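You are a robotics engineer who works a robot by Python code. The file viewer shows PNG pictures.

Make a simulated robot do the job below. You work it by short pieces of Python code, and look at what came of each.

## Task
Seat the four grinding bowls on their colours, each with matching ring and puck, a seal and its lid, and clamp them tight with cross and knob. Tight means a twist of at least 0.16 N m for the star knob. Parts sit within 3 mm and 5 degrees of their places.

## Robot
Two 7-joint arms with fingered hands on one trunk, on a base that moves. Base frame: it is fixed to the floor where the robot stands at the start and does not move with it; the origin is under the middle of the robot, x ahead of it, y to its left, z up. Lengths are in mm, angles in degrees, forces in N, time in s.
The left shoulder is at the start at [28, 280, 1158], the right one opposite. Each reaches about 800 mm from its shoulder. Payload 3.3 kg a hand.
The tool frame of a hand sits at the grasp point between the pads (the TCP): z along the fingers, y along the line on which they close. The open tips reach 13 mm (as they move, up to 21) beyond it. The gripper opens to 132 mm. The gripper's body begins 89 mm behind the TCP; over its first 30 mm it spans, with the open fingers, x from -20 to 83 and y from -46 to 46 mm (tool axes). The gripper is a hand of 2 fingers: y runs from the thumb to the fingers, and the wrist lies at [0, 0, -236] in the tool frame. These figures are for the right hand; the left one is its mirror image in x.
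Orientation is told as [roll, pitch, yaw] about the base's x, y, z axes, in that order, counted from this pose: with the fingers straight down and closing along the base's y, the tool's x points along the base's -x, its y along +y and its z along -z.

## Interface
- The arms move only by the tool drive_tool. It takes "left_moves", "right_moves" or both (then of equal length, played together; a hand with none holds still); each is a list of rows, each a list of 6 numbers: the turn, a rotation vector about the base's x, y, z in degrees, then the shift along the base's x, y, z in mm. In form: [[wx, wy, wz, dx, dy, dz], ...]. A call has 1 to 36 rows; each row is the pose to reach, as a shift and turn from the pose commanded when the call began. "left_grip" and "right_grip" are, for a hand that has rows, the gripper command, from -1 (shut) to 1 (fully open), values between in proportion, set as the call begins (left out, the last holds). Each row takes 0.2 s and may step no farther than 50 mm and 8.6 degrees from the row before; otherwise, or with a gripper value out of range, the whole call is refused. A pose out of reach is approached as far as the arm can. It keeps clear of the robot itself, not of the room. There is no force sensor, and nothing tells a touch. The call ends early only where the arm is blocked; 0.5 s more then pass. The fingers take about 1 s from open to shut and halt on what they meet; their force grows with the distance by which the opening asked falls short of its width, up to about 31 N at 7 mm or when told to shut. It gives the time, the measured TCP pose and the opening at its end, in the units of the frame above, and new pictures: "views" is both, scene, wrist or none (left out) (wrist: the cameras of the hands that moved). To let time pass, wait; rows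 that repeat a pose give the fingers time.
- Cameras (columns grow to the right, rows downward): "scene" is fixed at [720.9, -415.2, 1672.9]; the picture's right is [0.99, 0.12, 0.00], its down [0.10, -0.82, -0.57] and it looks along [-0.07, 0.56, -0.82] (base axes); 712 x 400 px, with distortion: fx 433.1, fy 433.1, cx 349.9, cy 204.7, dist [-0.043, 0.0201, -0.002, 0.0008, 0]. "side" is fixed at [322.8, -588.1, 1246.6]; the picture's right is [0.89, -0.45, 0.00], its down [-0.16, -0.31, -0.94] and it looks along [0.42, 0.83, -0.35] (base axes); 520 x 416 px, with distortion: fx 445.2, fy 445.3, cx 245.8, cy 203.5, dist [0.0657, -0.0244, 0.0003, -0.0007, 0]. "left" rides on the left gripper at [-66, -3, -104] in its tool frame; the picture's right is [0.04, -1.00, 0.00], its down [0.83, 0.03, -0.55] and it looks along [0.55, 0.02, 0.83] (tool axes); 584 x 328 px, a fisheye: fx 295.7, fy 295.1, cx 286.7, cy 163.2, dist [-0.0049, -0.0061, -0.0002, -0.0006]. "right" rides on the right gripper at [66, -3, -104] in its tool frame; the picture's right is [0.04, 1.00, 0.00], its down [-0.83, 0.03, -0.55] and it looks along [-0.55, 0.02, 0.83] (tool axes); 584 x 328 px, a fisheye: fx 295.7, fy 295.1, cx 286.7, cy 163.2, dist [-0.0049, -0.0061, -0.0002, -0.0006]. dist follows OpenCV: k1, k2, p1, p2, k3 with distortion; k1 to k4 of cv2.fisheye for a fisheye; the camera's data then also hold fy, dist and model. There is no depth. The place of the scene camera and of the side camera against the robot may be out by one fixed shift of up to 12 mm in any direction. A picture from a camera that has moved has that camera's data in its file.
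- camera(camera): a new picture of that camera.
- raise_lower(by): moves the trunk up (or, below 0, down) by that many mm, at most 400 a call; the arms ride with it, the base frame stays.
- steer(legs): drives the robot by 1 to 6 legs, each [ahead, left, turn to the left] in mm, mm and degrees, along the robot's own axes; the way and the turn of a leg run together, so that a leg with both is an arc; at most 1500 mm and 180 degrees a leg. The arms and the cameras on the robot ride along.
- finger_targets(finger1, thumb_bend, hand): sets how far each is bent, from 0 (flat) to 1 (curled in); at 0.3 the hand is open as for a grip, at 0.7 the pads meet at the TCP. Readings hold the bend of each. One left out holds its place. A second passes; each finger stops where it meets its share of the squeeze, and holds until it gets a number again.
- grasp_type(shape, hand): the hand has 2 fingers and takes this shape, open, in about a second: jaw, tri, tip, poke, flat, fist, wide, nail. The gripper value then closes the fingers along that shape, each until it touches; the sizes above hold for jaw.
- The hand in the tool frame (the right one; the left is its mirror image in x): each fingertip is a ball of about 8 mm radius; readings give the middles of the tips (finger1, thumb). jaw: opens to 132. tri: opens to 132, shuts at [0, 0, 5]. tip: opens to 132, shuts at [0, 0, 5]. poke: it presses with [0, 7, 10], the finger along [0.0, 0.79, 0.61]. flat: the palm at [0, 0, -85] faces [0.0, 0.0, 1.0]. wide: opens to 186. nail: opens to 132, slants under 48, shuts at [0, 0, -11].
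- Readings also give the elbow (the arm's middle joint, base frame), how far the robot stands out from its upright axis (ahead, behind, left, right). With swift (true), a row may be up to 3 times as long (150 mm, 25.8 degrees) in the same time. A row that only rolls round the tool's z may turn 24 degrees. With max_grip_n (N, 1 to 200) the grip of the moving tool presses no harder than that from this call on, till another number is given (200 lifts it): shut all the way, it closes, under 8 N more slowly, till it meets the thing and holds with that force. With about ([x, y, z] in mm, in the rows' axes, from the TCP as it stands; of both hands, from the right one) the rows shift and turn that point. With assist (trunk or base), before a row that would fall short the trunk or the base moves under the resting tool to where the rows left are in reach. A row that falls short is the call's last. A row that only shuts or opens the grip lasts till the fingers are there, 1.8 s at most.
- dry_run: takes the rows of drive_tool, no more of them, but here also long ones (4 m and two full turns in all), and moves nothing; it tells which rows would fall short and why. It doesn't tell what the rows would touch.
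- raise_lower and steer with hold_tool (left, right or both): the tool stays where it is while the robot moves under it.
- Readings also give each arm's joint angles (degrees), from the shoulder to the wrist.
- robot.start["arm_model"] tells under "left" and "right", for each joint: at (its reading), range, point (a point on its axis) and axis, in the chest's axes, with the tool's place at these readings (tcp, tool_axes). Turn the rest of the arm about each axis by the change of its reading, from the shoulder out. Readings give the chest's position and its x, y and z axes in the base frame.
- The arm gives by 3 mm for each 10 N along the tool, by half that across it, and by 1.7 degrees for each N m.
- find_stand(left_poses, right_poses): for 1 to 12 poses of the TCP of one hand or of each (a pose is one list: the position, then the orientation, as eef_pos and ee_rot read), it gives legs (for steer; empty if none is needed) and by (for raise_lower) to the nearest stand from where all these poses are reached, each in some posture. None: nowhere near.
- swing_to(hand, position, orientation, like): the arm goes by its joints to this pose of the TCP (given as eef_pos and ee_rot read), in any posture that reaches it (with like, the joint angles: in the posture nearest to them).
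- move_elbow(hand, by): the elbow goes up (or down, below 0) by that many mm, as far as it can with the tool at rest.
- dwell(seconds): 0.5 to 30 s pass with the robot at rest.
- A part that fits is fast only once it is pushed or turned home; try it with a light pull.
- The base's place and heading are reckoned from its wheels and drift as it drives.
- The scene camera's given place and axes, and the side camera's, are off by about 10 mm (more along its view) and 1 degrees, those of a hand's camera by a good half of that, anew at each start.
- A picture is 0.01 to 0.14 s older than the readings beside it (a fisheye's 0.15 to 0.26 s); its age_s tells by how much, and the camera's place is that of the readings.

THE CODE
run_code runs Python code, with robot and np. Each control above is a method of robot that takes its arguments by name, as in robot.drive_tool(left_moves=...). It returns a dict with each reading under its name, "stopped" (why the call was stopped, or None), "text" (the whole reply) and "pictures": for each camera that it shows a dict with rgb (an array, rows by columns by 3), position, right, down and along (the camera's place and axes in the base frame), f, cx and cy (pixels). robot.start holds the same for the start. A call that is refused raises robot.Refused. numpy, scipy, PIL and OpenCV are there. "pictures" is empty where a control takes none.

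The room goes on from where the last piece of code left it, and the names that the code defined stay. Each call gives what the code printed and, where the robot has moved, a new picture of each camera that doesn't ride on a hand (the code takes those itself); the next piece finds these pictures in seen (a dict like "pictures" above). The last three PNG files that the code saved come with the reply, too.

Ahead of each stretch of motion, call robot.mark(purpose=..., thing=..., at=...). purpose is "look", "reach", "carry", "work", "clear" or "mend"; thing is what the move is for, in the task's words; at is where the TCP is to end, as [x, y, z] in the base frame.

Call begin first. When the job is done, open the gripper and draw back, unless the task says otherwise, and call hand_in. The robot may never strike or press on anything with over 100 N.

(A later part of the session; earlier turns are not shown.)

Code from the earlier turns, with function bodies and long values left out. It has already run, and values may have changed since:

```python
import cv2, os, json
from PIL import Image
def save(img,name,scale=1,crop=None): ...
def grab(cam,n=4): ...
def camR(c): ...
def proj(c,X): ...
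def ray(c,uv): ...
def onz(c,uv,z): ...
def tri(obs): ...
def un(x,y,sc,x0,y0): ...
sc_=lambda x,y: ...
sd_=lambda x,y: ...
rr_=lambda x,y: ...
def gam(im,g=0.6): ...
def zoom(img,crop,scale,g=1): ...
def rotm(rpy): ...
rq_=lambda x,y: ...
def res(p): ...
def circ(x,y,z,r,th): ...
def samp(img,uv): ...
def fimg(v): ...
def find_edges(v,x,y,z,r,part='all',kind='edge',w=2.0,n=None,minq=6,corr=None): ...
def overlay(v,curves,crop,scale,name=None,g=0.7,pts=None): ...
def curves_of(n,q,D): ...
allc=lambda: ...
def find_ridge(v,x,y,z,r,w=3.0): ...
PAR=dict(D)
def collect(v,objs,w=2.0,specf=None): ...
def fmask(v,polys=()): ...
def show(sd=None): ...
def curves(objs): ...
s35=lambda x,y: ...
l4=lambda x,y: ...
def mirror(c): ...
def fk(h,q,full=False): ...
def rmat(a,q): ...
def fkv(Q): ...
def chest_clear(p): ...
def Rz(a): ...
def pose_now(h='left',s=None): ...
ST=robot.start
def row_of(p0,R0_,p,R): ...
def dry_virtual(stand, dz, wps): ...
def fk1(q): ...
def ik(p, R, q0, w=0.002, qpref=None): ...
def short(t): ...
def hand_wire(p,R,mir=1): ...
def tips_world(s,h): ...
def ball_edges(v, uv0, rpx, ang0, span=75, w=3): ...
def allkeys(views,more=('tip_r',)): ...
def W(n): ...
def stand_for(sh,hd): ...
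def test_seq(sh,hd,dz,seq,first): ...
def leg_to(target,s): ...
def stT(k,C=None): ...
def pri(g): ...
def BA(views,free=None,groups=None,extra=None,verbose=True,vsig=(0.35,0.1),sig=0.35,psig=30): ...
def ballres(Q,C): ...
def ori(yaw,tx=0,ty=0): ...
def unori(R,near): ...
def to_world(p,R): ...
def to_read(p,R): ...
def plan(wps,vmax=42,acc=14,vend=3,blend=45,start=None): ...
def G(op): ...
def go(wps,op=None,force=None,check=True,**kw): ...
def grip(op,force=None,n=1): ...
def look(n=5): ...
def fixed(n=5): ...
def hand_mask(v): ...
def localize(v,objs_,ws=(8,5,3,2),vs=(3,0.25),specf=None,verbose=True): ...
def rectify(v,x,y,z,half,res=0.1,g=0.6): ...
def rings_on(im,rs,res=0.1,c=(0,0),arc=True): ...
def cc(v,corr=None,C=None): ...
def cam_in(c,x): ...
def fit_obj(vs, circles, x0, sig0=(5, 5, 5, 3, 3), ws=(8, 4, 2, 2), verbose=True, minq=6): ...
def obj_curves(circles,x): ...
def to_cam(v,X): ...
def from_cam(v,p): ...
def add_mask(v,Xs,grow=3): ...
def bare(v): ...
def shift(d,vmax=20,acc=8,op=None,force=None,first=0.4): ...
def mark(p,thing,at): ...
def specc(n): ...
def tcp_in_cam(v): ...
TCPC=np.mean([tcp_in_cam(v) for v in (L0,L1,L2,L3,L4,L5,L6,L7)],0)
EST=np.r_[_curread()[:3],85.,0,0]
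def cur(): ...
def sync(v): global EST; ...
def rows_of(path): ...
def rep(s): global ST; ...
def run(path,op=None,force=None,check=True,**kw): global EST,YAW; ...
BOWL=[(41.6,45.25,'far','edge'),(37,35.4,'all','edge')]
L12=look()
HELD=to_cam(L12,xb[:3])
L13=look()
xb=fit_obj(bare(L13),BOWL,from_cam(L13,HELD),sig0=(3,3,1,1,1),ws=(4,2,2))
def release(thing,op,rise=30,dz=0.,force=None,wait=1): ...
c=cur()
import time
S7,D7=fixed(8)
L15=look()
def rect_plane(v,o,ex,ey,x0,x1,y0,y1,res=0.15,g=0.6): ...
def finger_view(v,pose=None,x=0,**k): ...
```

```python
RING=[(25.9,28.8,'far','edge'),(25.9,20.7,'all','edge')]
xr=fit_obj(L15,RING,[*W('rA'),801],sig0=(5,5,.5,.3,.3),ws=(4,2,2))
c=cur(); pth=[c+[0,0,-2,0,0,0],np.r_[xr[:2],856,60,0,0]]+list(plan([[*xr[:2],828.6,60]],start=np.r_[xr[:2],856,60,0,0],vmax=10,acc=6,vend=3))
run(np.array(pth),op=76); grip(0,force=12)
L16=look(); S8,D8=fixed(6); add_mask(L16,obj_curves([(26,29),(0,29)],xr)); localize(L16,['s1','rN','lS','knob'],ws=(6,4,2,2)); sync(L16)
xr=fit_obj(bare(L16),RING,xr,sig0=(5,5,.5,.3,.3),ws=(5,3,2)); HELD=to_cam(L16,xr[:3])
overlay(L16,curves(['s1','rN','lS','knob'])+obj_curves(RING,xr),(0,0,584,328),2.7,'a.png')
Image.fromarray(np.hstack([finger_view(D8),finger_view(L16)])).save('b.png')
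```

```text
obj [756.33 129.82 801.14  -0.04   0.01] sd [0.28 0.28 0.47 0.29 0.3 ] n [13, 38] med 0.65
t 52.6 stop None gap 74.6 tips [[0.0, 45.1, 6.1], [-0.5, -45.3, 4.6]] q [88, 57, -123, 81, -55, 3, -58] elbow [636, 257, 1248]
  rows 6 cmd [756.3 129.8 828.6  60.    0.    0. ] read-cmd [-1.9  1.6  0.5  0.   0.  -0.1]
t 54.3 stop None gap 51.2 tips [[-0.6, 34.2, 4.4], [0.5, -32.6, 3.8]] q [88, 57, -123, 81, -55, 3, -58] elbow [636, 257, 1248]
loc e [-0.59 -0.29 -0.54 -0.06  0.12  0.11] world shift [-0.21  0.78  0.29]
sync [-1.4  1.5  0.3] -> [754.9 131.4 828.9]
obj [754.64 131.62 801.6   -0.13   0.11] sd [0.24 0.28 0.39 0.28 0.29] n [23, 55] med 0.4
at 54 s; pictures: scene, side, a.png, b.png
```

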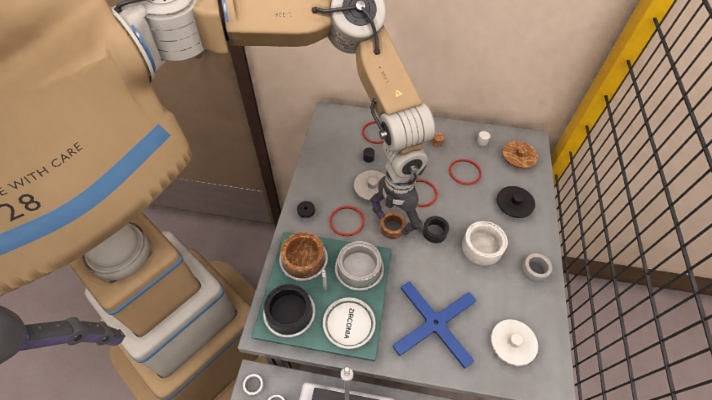

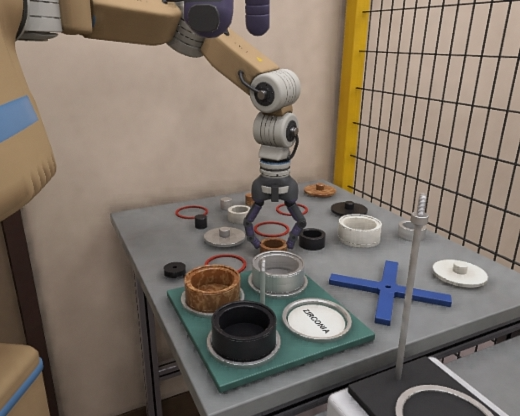

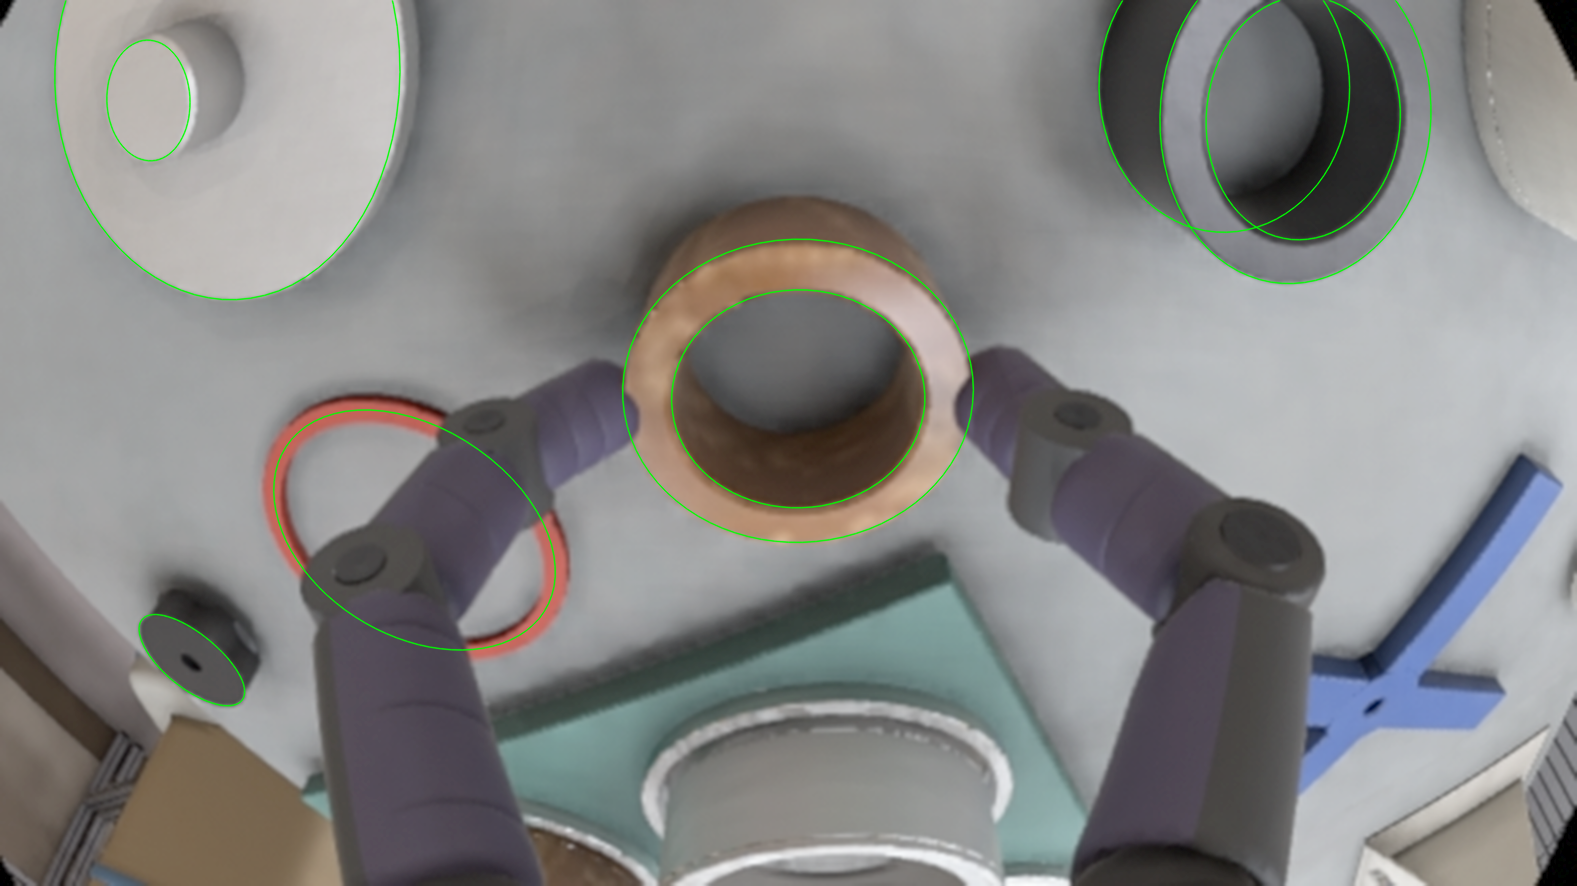

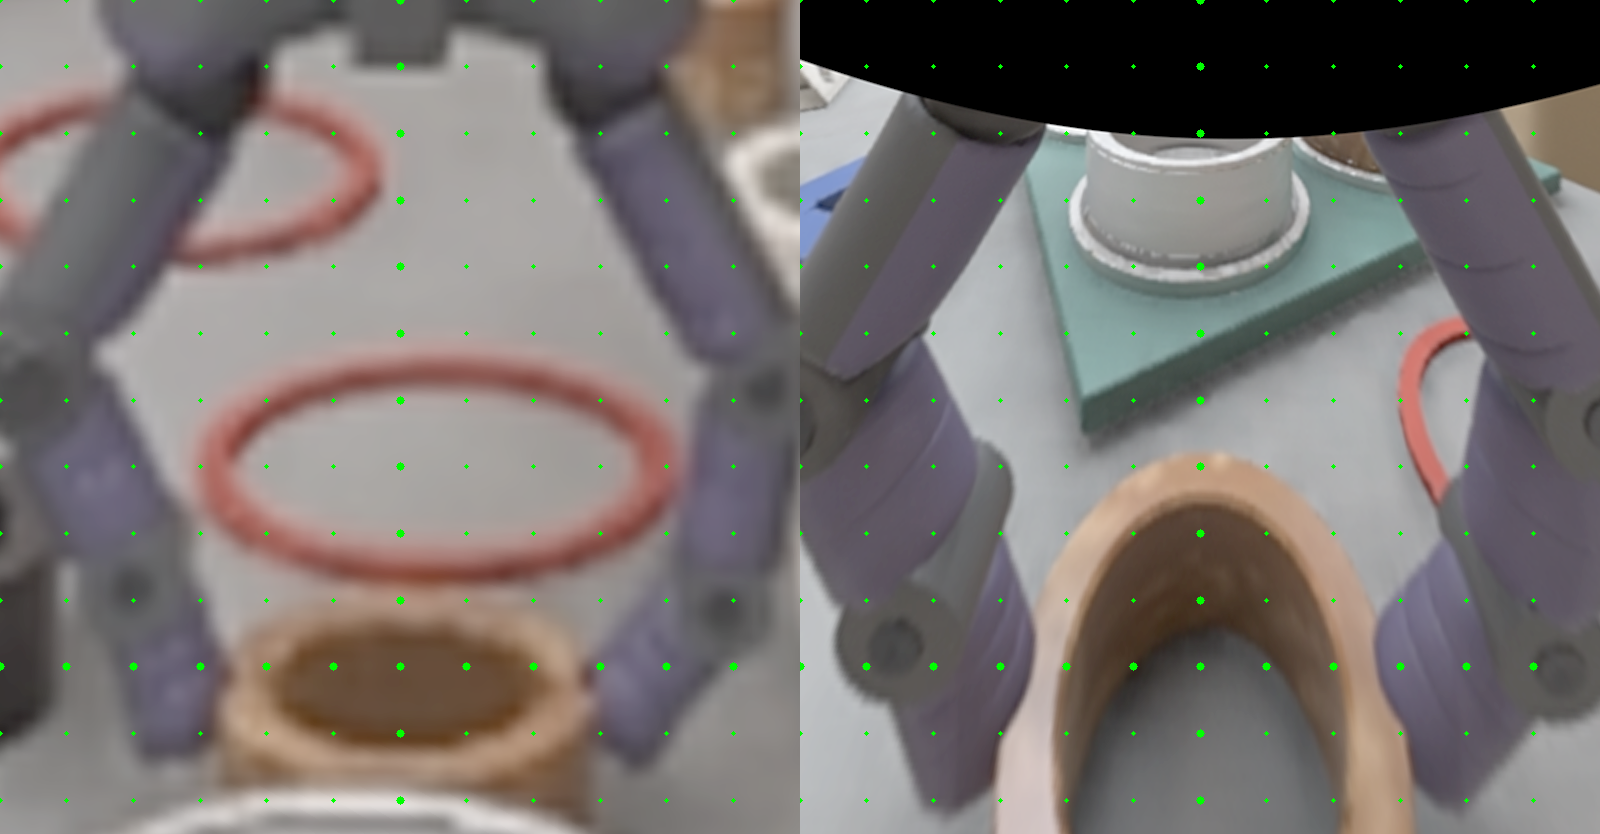

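```python
def sync(v,gain=0.35):
    global EST; new=from_cam(v,TCPC); print('true-est',(new-EST[:3]).round(1),'true',new.round(1)); EST[:3]+=gain*(new-EST[:3]); return new
def held_off(v,X):   # held part's centre in the tool frame
    return ori(*EST[3:]).T@(np.array(X[:3])-from_cam(v,TCPC))
def tcp_for(target,off,yaw,tx=0,ty=0): return np.r_[np.array(target,float)-ori(yaw,tx,ty)@off,yaw,tx,ty]
EST[:3]+=[0.2,-0.5,-0.1]
OFF=held_off(L16,xr); print(OFF.round(2))
# seated bowls as landmarks
PAR.update(Lip_z=PAR['lip_z']+14.3,Ledge_z=PAR['bowl_z']+14.3)
for k in 'ASNZ': PAR['B'+k+'x'],PAR['B'+k+'y']=W('d'+k)
def spec(n):
    if n[0]=='B': return [('Lip_z','bowl_R',(1.3,3.2),'edge'),('Ledge_z','bowl_r','near','edge')]
    return specc(n)
mark('carry','agate ring',[*W('dA'),866])
c=cur(); h=tcp_for([*W('dA'),865],OFF,95)
go([[c[0],c[1],893,60],[h[0]+25,h[1]+15,899,90],h],blend=45)
L17=look(); add_mask(L17,obj_curves([(26,29),(0,29)],np.r_[from_cam(L17,HELD),0,0]))
localize(L17,['BN','BS','dZ'],ws=(5,3,2,2)); sync(L17)
xr=fit_obj(bare(L17),RING,from_cam(L17,HELD),sig0=(3,3,2,3,3),ws=(4,2,2)); print('pred',from_cam(L17,HELD).round(2))
xb=fit_obj(L17,BOWL,[*W('dA'),815.3],sig0=(3,3,.5,.3,.3),ws=(4,2,2)); print(W('dA'))
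overlay(L17,curves(['BN','BS','dZ'])+obj_curves(RING,xr)+obj_curves(BOWL,xb),(0,0,584,328),2.7,'a.png')
```

```text
[-0.1   0.34 27.25]
t 56.9 stop None gap 51.2 tips [[-0.6, 34.2, 4.4], [0.5, -32.6, 3.8]] q [93, 42, -114, 127, -71, -12, 33] elbow [651, 181, 1271]
  rows 10 cmd [567.9  14.9 892.3  95.    0.    0. ] read-cmd [0.8 0.9 0.8 0.  0.3 0.1]
loc e [ 2.04 -0.16 -1.01 -0.06  0.06 -0.2 ] world shift [2.   0.79 0.75]
true-est [0.3 0.6 0.5] true [568.3  15.5 892.8]
obj [567.77  14.98 865.18  -0.59  -0.59] sd [0.41 0.8  0.79 1.   1.07] n [21, 47] med 0.46
pred [567.84  15.74 865.53]
obj [568.62  15.64 815.35   0.     0.01] sd [0.43 0.35 0.49 0.3  0.3 ] n [1, 20] med 0.46
[567.5940316   14.96888721]
at 57 s; pictures: scene, side, a.png
```

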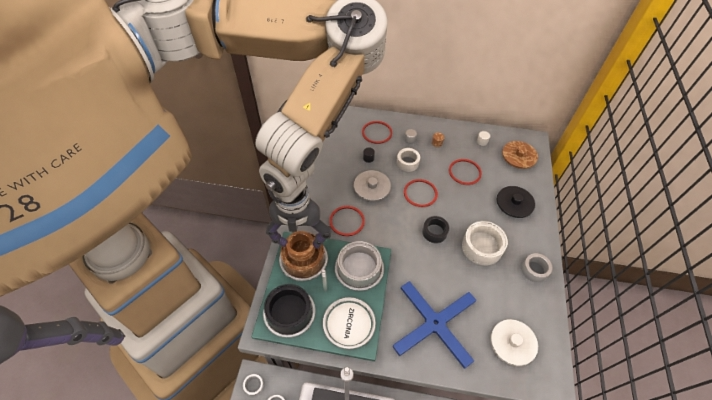

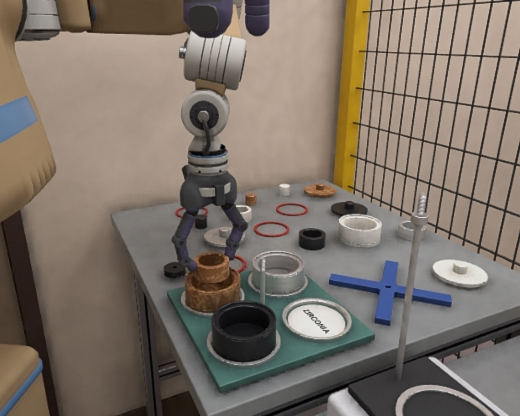

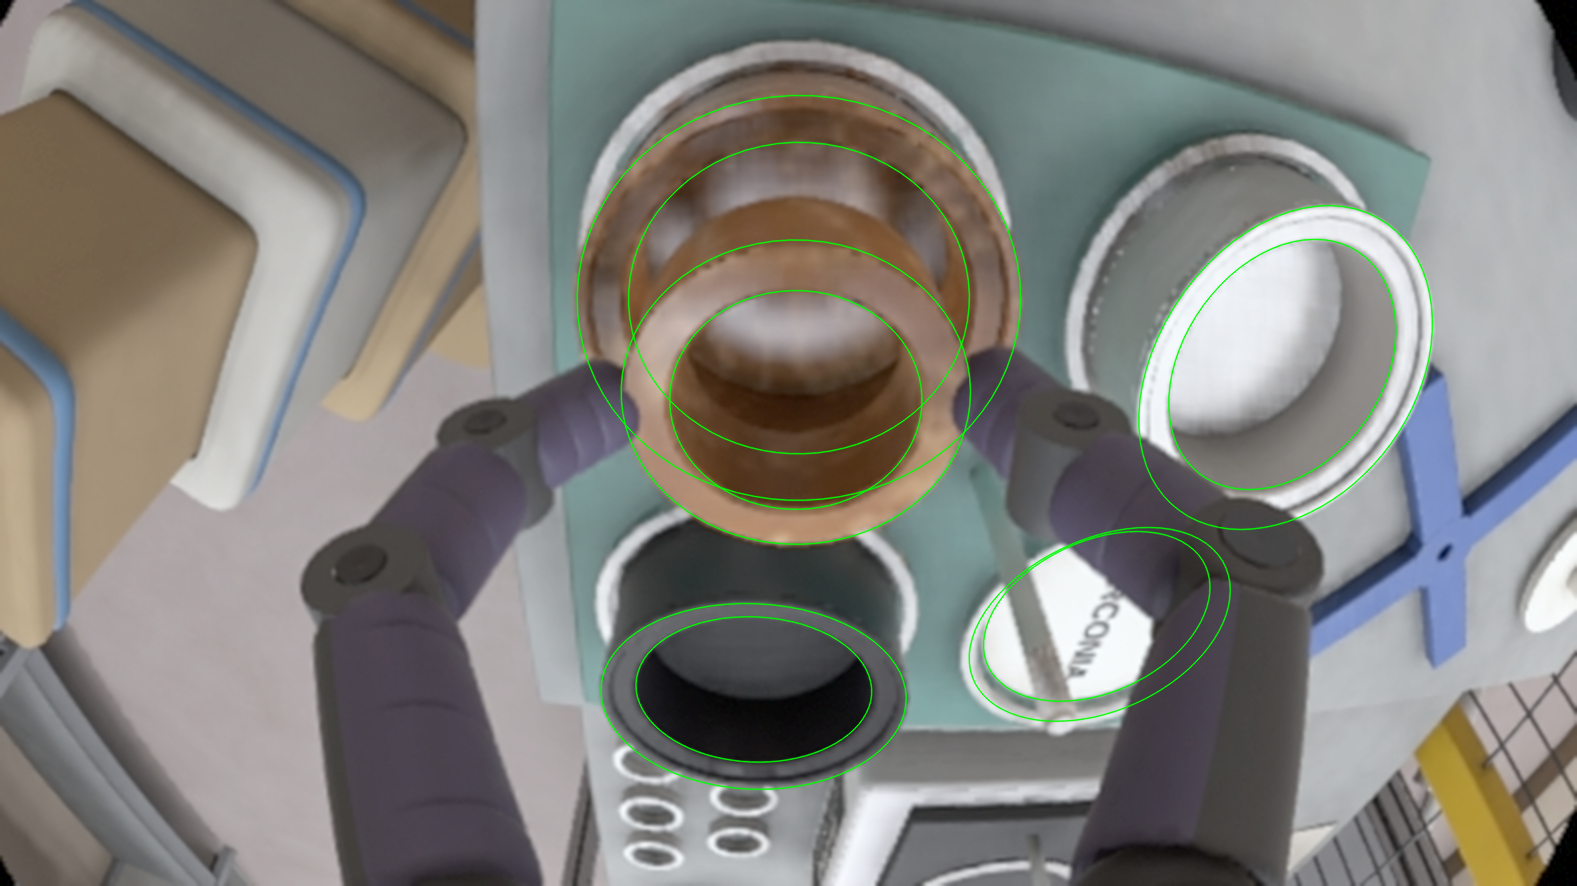

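```python
t=tcp_for([568.0,15.2,838.6],OFF,95); shift(t-cur(),vmax=14,acc=6)
release('agate ring',61,rise=0)
L18=look(); localize(L18,['BN','BS','dZ'],ws=(5,3,2,2)); sync(L18)
xr=fit_obj(L18,RING,[*W('dA'),821.3],sig0=(3,3,2,1,1),ws=(6,4,2,2)); xb=fit_obj(L18,BOWL,[*W('dA'),815.3],sig0=(3,3,.5,.3,.3),ws=(4,2,2))
overlay(L18,curves(['BN','BS','dZ'])+obj_curves(RING,xr)+obj_curves(BOWL,xb),(0,0,584,328),2.7,'a.png')
```

```text
t 57.9 stop None gap 51.0 tips [[-0.6, 34.2, 4.4], [0.5, -32.6, 3.8]] q [89, 42, -115, 123, -68, -16, 29] elbow [650, 177, 1255]
  rows 4 cmd [568.3  15.1 865.9  95.    0.    0. ] read-cmd [ 0.6 -0.6  0.9  0.   0.3  0. ]
t 59.6 stop None gap 58.2 tips [[0.4, 37.1, 3.9], [-0.1, -36.3, 4.2]] q [88, 42, -115, 123, -68, -16, 29] elbow [650, 177, 1255]
  rows 1 cmd [568.3  15.1 865.9  95.    0.    0. ] read-cmd [ 0.3 -0.9  0.6  0.1  0.3  0. ]
loc e [ 0.58 -1.29 -0.34 -0.03  0.1  -0.23] world shift [ 0.52  1.29 -0.42]
true-est [0.6 0.3 0.6] true [568.9  15.5 866.4]
obj [567.81  15.68 824.89  -0.9   -0.17] sd [0.28 0.57 0.62 0.7  0.73] n [31, 51] med 0.24
obj [568.22  15.39 815.71  -0.11  -0.01] sd [0.23 0.3  0.33 0.27 0.28] n [18, 48] med 0.29
at 60 s; pictures: scene, side, a.png
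```

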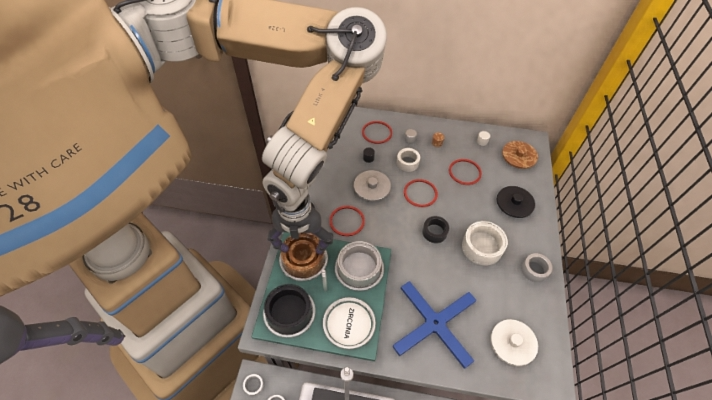

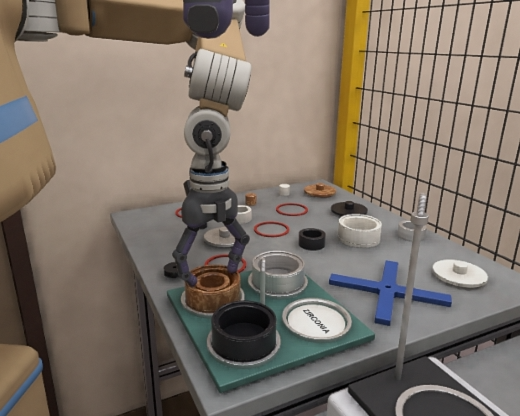

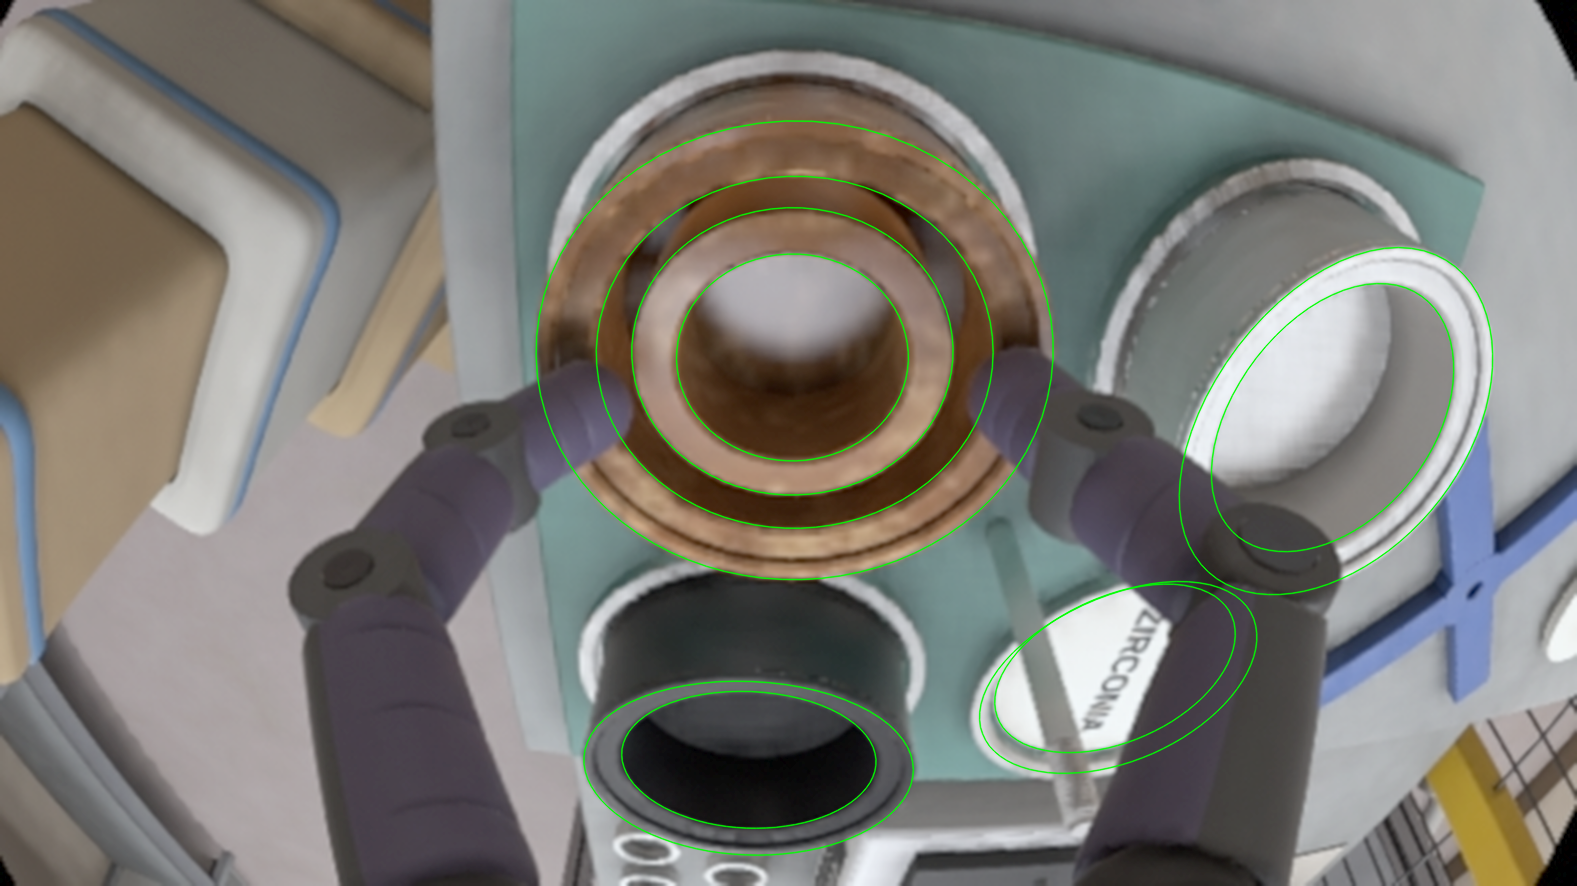

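```python
def plan(wps,vmax=42,acc=14,vend=3,blend=45,start=None,dec=6):
    P_=[cur() if start is None else np.array(start,float)]+[np.r_[w,np.zeros(6-len(w))].astype(float) for w in wps]
    dist=lambda d:max(np.linalg.norm(d[:3]),np.linalg.norm(d[3:])*vmax/8.0)
    pts=[P_[0]]
    for a,b,c in zip(P_[:-2],P_[1:-1],P_[2:]):
        la,lc=np.linalg.norm((b-a)[:3]),np.linalg.norm((c-b)[:3]); u=b+(a-b)*min(.5,blend/max(la,1e-6)); w=b+(c-b)*min(.5,blend/max(lc,1e-6))
        pts+=[(1-t)**2*u+2*t*(1-t)*b+t*t*w for t in np.linspace(0,1,12)]
    pts.append(P_[-1]); pts=np.array(pts); s=np.r_[0,np.cumsum([dist(d)+1e-6 for d in np.diff(pts,axis=0)])]; L=s[-1]
    ss=np.linspace(0,L,600); v=np.minimum(vmax,np.minimum(np.sqrt(9+2*acc*ss),np.sqrt(min(vend,2)**2+2*dec*(L-ss)))); T=np.r_[0,np.cumsum(np.diff(ss)/((v[1:]+v[:-1])/2))]
    n=max(1,int(np.ceil(T[-1]))); sk=np.interp(np.arange(1,n+1)/n*T[-1],T,ss)
    return np.stack([np.interp(sk,s,pts[:,k]) for k in range(6)],1)
PAR['BAx'],PAR['BAy']=568.0,15.2
def close_on(n,circles,zt,lm,force,z0=801.,hull=None,tol=0.9):
    # at the grasp pose: picture, small correction while the fingers shut, then the part's place in the hand
    global HELD,OFF,VG,XG
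    v=look(); x=np.r_[W(n),z0,0,0]; add_mask(v,obj_curves(hull or circles,x)); localize(v,lm,ws=(6,4,2,2)); tr=sync(v)
    x=fit_obj(bare(v),circles,x,sig0=(5,5,.5,.3,.3),ws=(5,3,2)); err=np.r_[x[:2],zt]-tr; print('grasp err',err.round(1))
    if np.linalg.norm(err)>5: overlay(v,curves(lm)+obj_curves(circles,x),(0,0,584,328),2.7,'a.png'); raise RuntimeError('check')
    c=cur(); c[:3]+=np.where(np.abs(err)>tol,err,0); run(np.array([c,c]) if np.any(np.abs(err)>tol) else np.array([c]),op=0,force=force,check=False)
    v=look(); add_mask(v,obj_curves(hull or circles,x)); localize(v,lm,ws=(6,4,2,2)); sync(v)
    x=fit_obj(bare(v),circles,x,sig0=(5,5,.5,.3,.3),ws=(6,4,2,2)); HELD=to_cam(v,x[:3]); OFF=held_off(v,x); VG,XG=v,x; print('OFF',OFF.round(2))
    overlay(v,curves(lm)+obj_curves(circles,x),(0,0,584,328),2,'g.png')
def hover_check(circles,hull,lm,name='a.png',sig0=(3,3,2,3,3)):
    global VH,XH
    v=look(); x=np.r_[from_cam(v,HELD),0,0]; add_mask(v,obj_curves(hull,x)); localize(v,lm,ws=(5,3,2,2)); sync(v); x=np.r_[from_cam(v,HELD),0,0]; print('pred',x.round(2))
    x=fit_obj(bare(v),circles,x,sig0=sig0,ws=(5,3,2,2)); overlay(v,curves(lm)+obj_curves(circles,x),(0,0,584,328),2.7,name); VH,XH=v,x; return x
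RH=[(26,29),(0,29)]
mark('reach','nitride ring',[*W('rN'),829])
c=cur(); go([[c[0],c[1],895,95],[700,80,893,80],[*W('rN'),875,65],[*W('rN'),828.6,65]],op=61 if False else None,blend=40) if False else None
pth=plan([[c[0],c[1],884,95],[700,80,890,80],[*W('rN'),878,65],[*W('rN'),828.6,65]],blend=40)
run(pth[:2],check=False) if False else None
run(pth,op=74)
close_on('rN',RING,828.6,['s2','BS','lS','s1'],12,hull=RH)
mark('carry','nitride ring',[*W('dN'),866])
c=cur(); h=tcp_for([*W('dN'),865],OFF,-20)
pth=plan([[c[0],c[1],895,65],[745,-60,900,20],[660,-125,900,-10],[h[0]+20,h[1]-5,899,-18],h],blend=60); print(pth.round())
```

```text
t 63.5 stop None gap 79.4 tips [[0.0, 46.0, 5.2], [0.7, -45.6, 4.5]] q [79, 34, -131, 26, -54, 35, -72] elbow [639, 146, 1206]
  rows 14 cmd [853.  134.3 828.6  65.    0.    0. ] read-cmd [-0.   1.5 -0.1  0.3  0.3  0.2]
loc e [ 0.78 -0.93 -0.55 -0.06  0.07  0.04] world shift [ 1.18  0.61 -0.05]
true-est [2.1 0.9 0.2] true [855.1 135.3 828.8]
obj [853.25 135.04 801.33  -0.07   0.02] sd [0.23 0.29 0.36 0.27 0.29] n [31, 16] med 0.13
grasp err [-1.8 -0.2 -0.2]
t 64.4 stop None gap 61.2 tips [[0.3, 35.6, 5.0], [-0.2, -40.9, 5.0]] q [79, 35, -130, 28, -55, 34, -72] elbow [644, 153, 1206]
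  rows 2 cmd [851.9 134.7 828.7  65.    0.    0. ] read-cmd [ 0.7  1.  -0.4  0.2  0.2  0.2]
loc e [ 0.67  1.02 -0.29 -0.06  0.03  0.08] world shift [ 0.28 -0.92  0.8 ]
true-est [-0.2  0.2  0.4] true [851.7 134.9 829.1]
obj [853.5  135.21 801.46  -0.07   0.06] sd [0.21 0.29 0.35 0.27 0.29] n [29, 22] med 0.1
OFF [-1.05 -1.45 27.64]
[[ 852.  135.  838.   65.    0.    0.]
 [ 852.  135.  860.   65.    0.    0.]
 [ 844.  121.  888.   62.    0.    0.]
 [ 826.   88.  896.   54.    0.    0.]
 [ 808.   55.  897.   47.    0.    0.]
 [ 790.   22.  898.   39.    0.    0.]
 [ 772.  -11.  899.   31.    0.    0.]
 [ 753.  -40.  899.   24.    0.    0.]
 [ 733.  -64.  900.   16.    0.    0.]
 [ 713.  -84.  900.    9.    0.    0.]
 [ 691. -101.  900.    1.    0.    0.]
 [ 666. -113.  900.   -6.    0.    0.]
 [ 637. -119.  900.  -12.    0.    0.]
 [ 611. -117.  899.  -15.    0.    0.]
 [ 591. -113.  898.  -17.    0.    0.]
 [ 576. -110.  897.  -19.    0.    0.]
 [ 566. -108.  894.  -20.    0.    0.]
 [ 562. -107.  893.  -20.    0.    0.]]
at 65 s; pictures: scene, side, g.png
```

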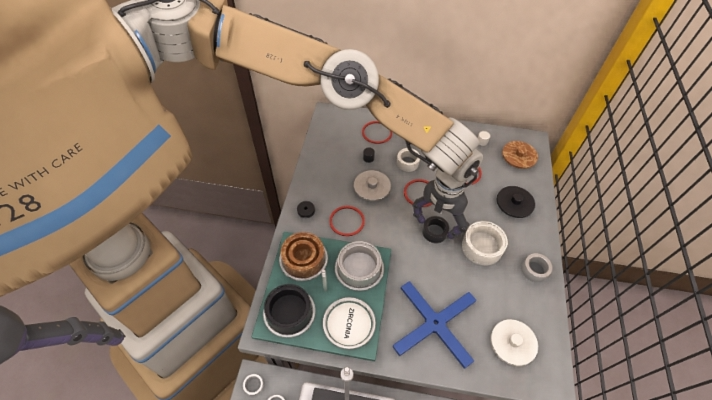

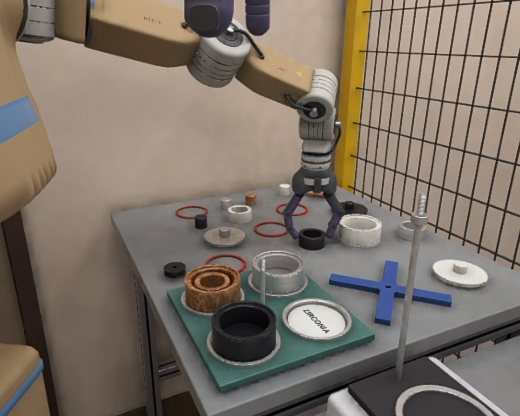

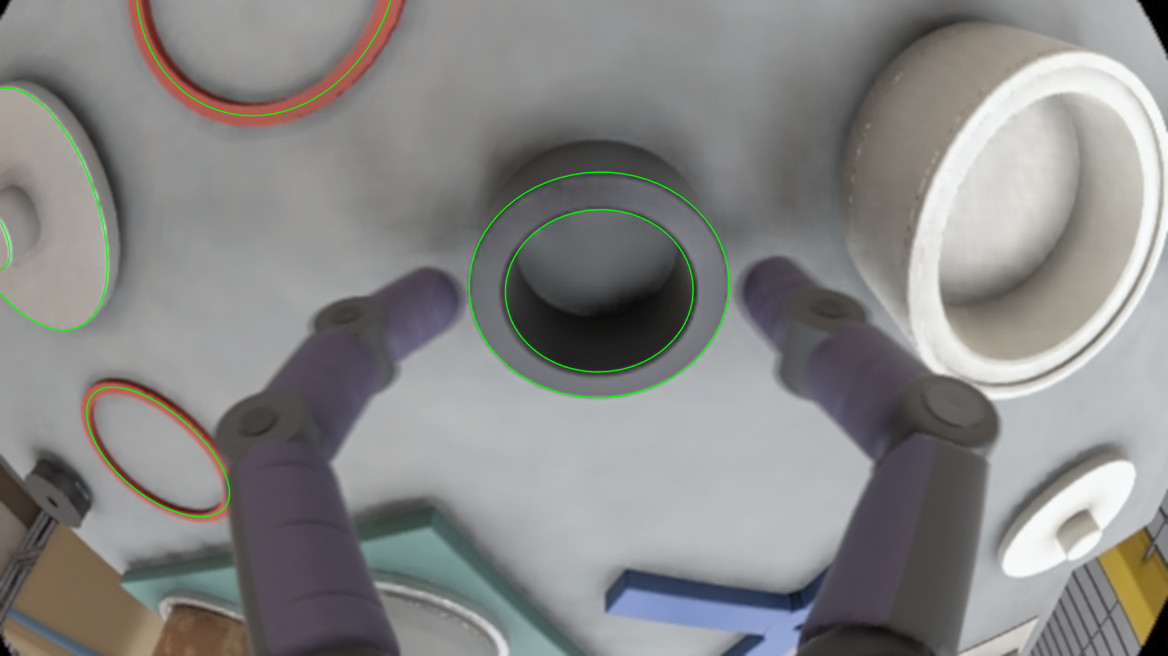

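```python
def measure_held(x,circles,lm,hull=None):
    global HELD,OFF,VG,XG
    v=look(); add_mask(v,obj_curves(hull or circles,x)); localize(v,lm,ws=(6,4,2,2)); sync(v)
    x=fit_obj(bare(v),circles,x,sig0=(5,5,.5,.3,.3),ws=(6,4,2,2)); HELD=to_cam(v,x[:3]); OFF=held_off(v,x); VG,XG=v,x; print('OFF',OFF.round(2))
    overlay(v,curves(lm)+obj_curves(circles,x),(0,0,584,328),2,'g.png')
def close_on(n,circles,zt,lm,force,z0=801.,hull=None,tol=(2.0,1.2)):
    v=look(); x=np.r_[W(n),z0,0,0]; add_mask(v,obj_curves(hull or circles,x)); localize(v,lm,ws=(6,4,2,2)); tr=sync(v)
    x=fit_obj(bare(v),circles,x,sig0=(5,5,.5,.3,.3),ws=(5,3,2)); err=np.r_[x[:2],zt]-tr; et=ori(*EST[3:]).T@err; print('grasp err',err.round(1),'tool',et.round(1))
    if np.linalg.norm(err)>5: overlay(v,curves(lm)+obj_curves(circles,x),(0,0,584,328),2.7,'a.png'); raise RuntimeError('check')
    if abs(et[0])>tol[0] or abs(et[1])>3 or abs(err[2])>tol[1]:
        c=cur(); c[:3]+=0.8*err; run(np.array([c]),check=False)
    grip(0,force=force); measure_held(x,circles,lm,hull)
mark('reach','nitride ring',cur()); grip(0,force=12); measure_held(XG,RING,['s2','BS','lS','s1'],RH)
mark('carry','nitride ring',[*W('dN'),866])
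c=cur(); h=tcp_for([*W('dN'),865],OFF,100)
go([[c[0],c[1],895,65],[745,-70,900,85],[660,-120,900,92],[h[0]+20,h[1]-4,899,98],h],blend=60)
xr=hover_check(RING,RH,['BN','dN','dZ'])
```

```text
t 65.3 stop None gap 51.3 tips [[0.9, 31.9, 5.3], [0.3, -35.7, 3.7]] q [79, 35, -130, 28, -55, 34, -72] elbow [644, 153, 1206]
loc e [ 0.42  1.08 -0.54 -0.04  0.03  0.06] world shift [ 0.11 -0.72  1.05]
true-est [-0.2  0.4  0.2] true [851.7 135.1 829.1]
obj [853.55 135.19 801.55  -0.06   0.09] sd [0.26 0.29 0.38 0.28 0.29] n [23, 26] med 0.16
OFF [-0.85 -1.69 27.52]
t 70.0 stop None gap 50.9 tips [[0.9, 31.9, 5.3], [0.4, -35.0, 3.7]] q [89, 19, -110, 102, -71, -5, 38] elbow [630, 61, 1269]
  rows 16 cmd [ 561.2 -109.9  892.5  100.     0.     0. ] read-cmd [-0.9 -0.1 -0.6  0.   0.3  0.5]
loc e [-1.32  0.28  0.28 -0.02 -0.22  0.09] world shift [-1.25 -0.57 -0.07]
true-est [-0.9 -1.3 -1.2] true [ 560.3 -111.2  891.3]
pred [ 561.74 -109.81  863.79    0.      0.  ]
obj [ 561.74 -108.81  865.06    0.13    0.6 ] sd [0.5  0.94 0.96 1.2  1.23] n [16, 46] med 0.38
at 70 s; pictures: scene, side, g.png, a.png
```

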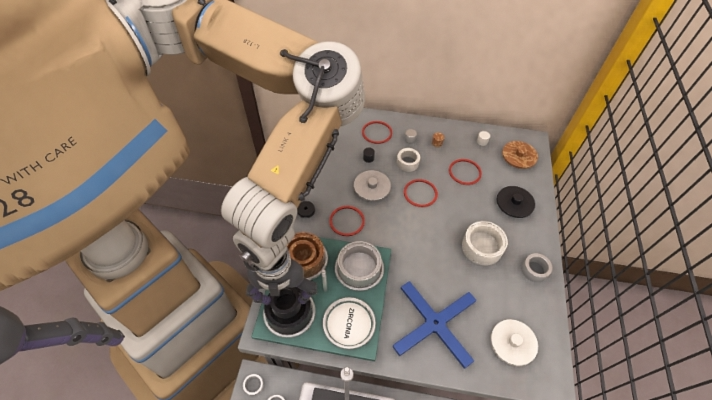

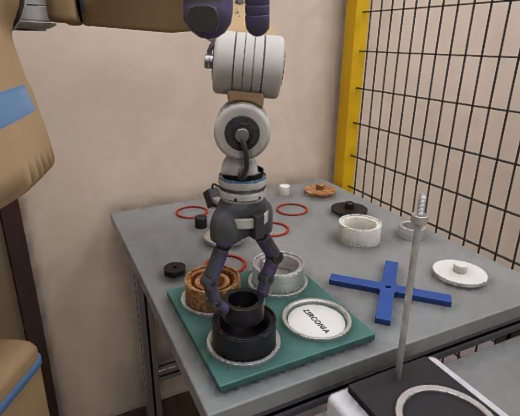

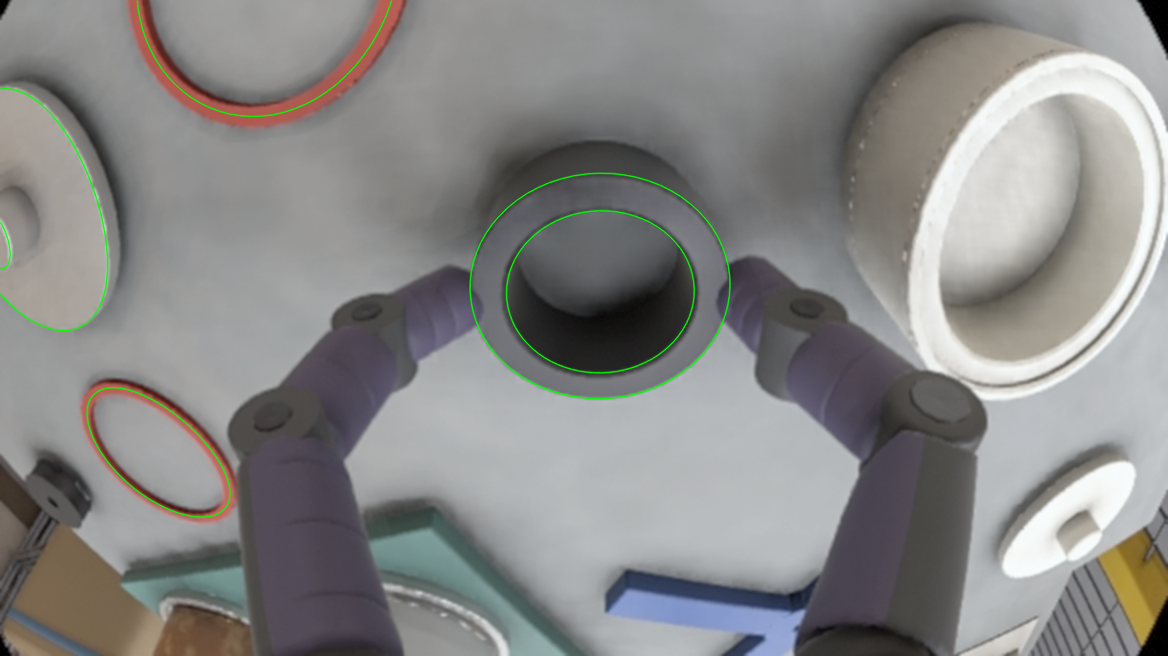

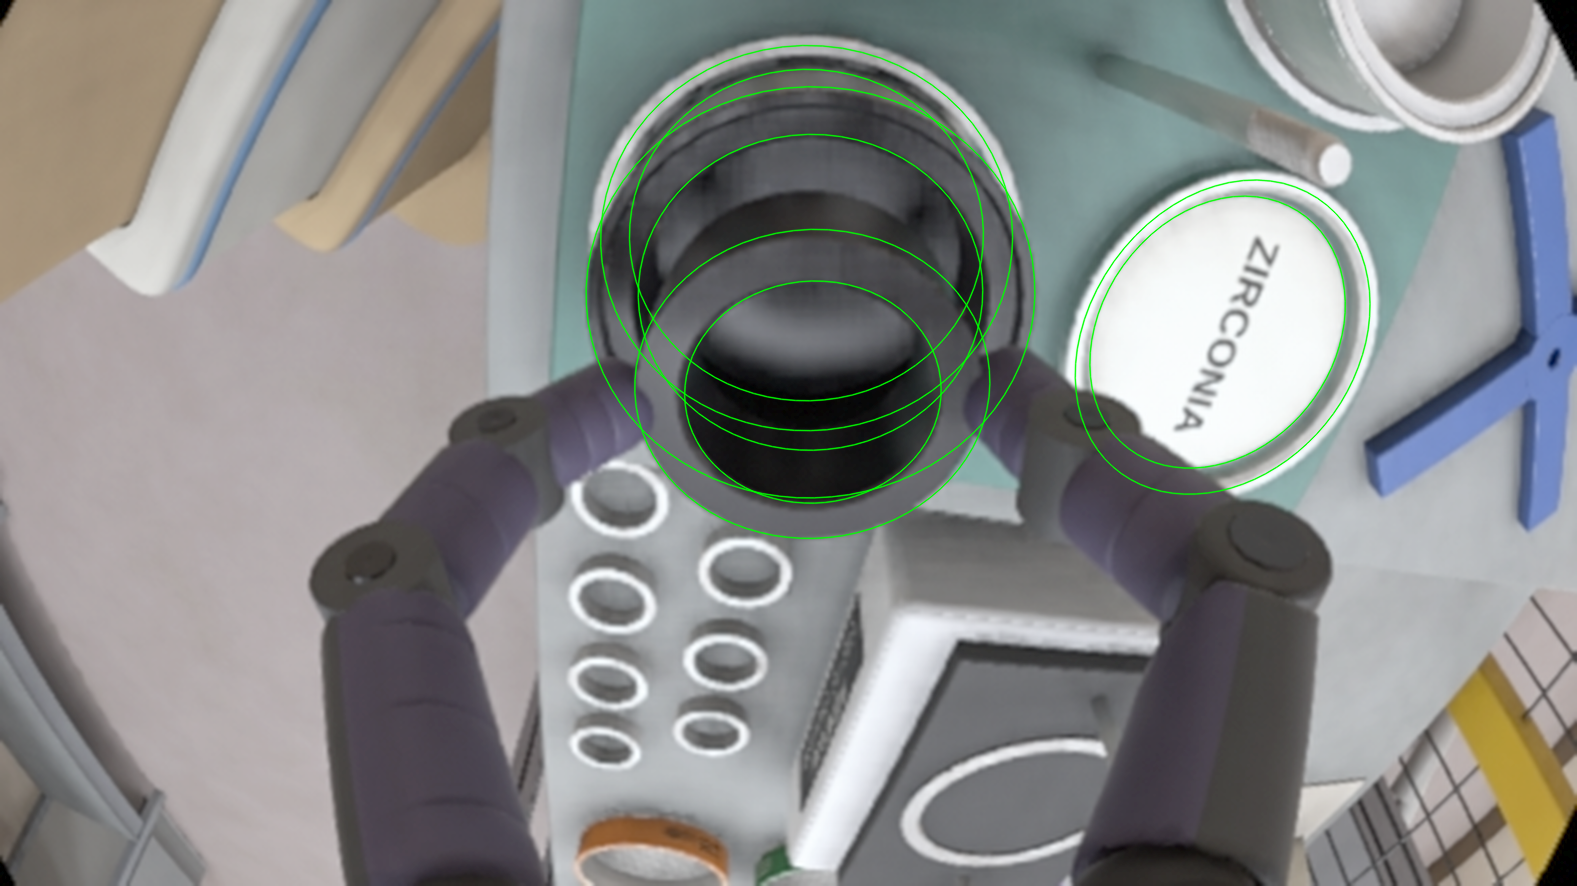

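```python
def drop_ring(k,yaw,thing,lm):
    t=tcp_for([*W('B'+k),838.6],OFF,yaw); shift(t-cur(),vmax=14,acc=6)
    release(thing,61,rise=0)
    v=look(); localize(v,lm,ws=(5,3,2,2)); sync(v)
    xr=fit_obj(v,RING,[*W('B'+k),824.5],sig0=(3,3,1,1,1),ws=(6,4,2,2)); xb=fit_obj(v,BOWL,[*W('B'+k),815.3],sig0=(3,3,.5,.3,.3),ws=(4,2,2))
    print('RING-BOWL',(xr-xb).round(1)); overlay(v,curves(lm)+obj_curves(RING,xr)+obj_curves(BOWL,xb),(0,0,584,328),2,'r.png')
    PAR['R'+k+'x'],PAR['R'+k+'y']=W('B'+k)+(xr-xb)[:2]
    if np.hypot(*(xr-xb)[:2])>2.2: raise RuntimeError('ring off')
PAR['RAx'],PAR['RAy']=567.7,15.5
drop_ring('N',100,'nitride ring',['BN','dN','dZ'])
PUCK=[(25,14.7,'all','edge'),(0,14.7,'near','edge')]; PH=[(25,15),(0,15)]
mark('reach','nitride puck',[*W('pN'),827.5])
c=cur(); go([[c[0],c[1],935,100],[590,10,940,100],[*W('pN')+[-4,-15],880,100],[*W('pN'),827.6,100]],op=52,blend=50)
close_on('pN',PUCK,827.6,['lS','rZ','s1','knob','s2'],10,hull=PH)
```

```text
t 71.1 stop None gap 51.2 tips [[0.9, 31.9, 5.3], [0.4, -35.0, 3.7]] q [86, 18, -111, 99, -68, -9, 36] elbow [629, 60, 1254]
  rows 4 cmd [ 561.2 -109.9  866.1  100.     0.     0. ] read-cmd [ 0.   0.1  0.8  0.1 -0.1 -0.3]
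t 73.2 stop None gap 57.7 tips [[-0.1, 33.6, 3.7], [-0.3, -39.1, 3.8]] q [86, 18, -111, 99, -68, -8, 35] elbow [626, 64, 1253]
  rows 1 cmd [ 561.2 -109.9  866.1  100.     0.     0. ] read-cmd [ 0.2 -0.3  0.8  0.  -0.1 -0.2]
loc e [-0.32  0.26  0.19 -0.01 -0.3   0.04] world shift [-0.27 -0.36 -0.01]
true-est [ 0.6 -0.6 -0.5] true [ 561.8 -110.4  865.6]
obj [ 563.06 -110.47  825.09   -0.21   -0.2 ] sd [0.3  0.55 0.61 0.67 0.69] n [29, 64] med 0.3
obj [ 562.93 -109.46  815.46   -0.02    0.01] sd [0.26 0.3  0.35 0.27 0.29] n [15, 40] med 0.33
RING-BOWL [ 0.1 -1.   9.6 -0.2 -0.2]
t 77.4 stop None gap 51.2 tips [[-0.1, 33.9, 4.8], [0.0, -35.7, 4.7]] q [88, 92, -128, 93, -49, -2, -45] elbow [533, 403, 1266]
  rows 18 cmd [675.  337.4 827.6 100.    0.    0. ] read-cmd [ 0.6 -1.5 -1.2  0.1  0.1  0.1]
loc e [ 0.11 -0.65 -0.09 -0.04  0.05  0.02] world shift [ 0.02  0.6  -0.28]
true-est [-0.2 -0.4 -0.5] true [674.7 337.  827.1]
obj [674.69 337.51 801.55   0.08   0.02] sd [0.15 0.25 0.38 0.29 0.28] n [51, 25] med 0.26
grasp err [-0.   0.5  0.5] tool [-0.5 -0.1 -0.5]
t 79.5 stop None gap 23.9 tips [[-0.4, 21.6, 4.9], [0.4, -19.1, 5.3]] q [88, 92, -128, 93, -49, -2, -45] elbow [533, 403, 1266]
loc e [-0.49  0.24  0.28 -0.05 -0.02  0.02] world shift [-0.44 -0.42 -0.1 ]
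true-est [-0.6 -1.3 -0.3] true [674.3 336.  827.1]
obj [672.03 337.4  801.77   0.15   0.05] sd [0.25 0.26 0.43 0.3  0.3 ] n [22, 21] med 0.29
OFF [-1.78  1.96 25.33]
at 80 s; pictures: scene, side, r.png, g.png
```

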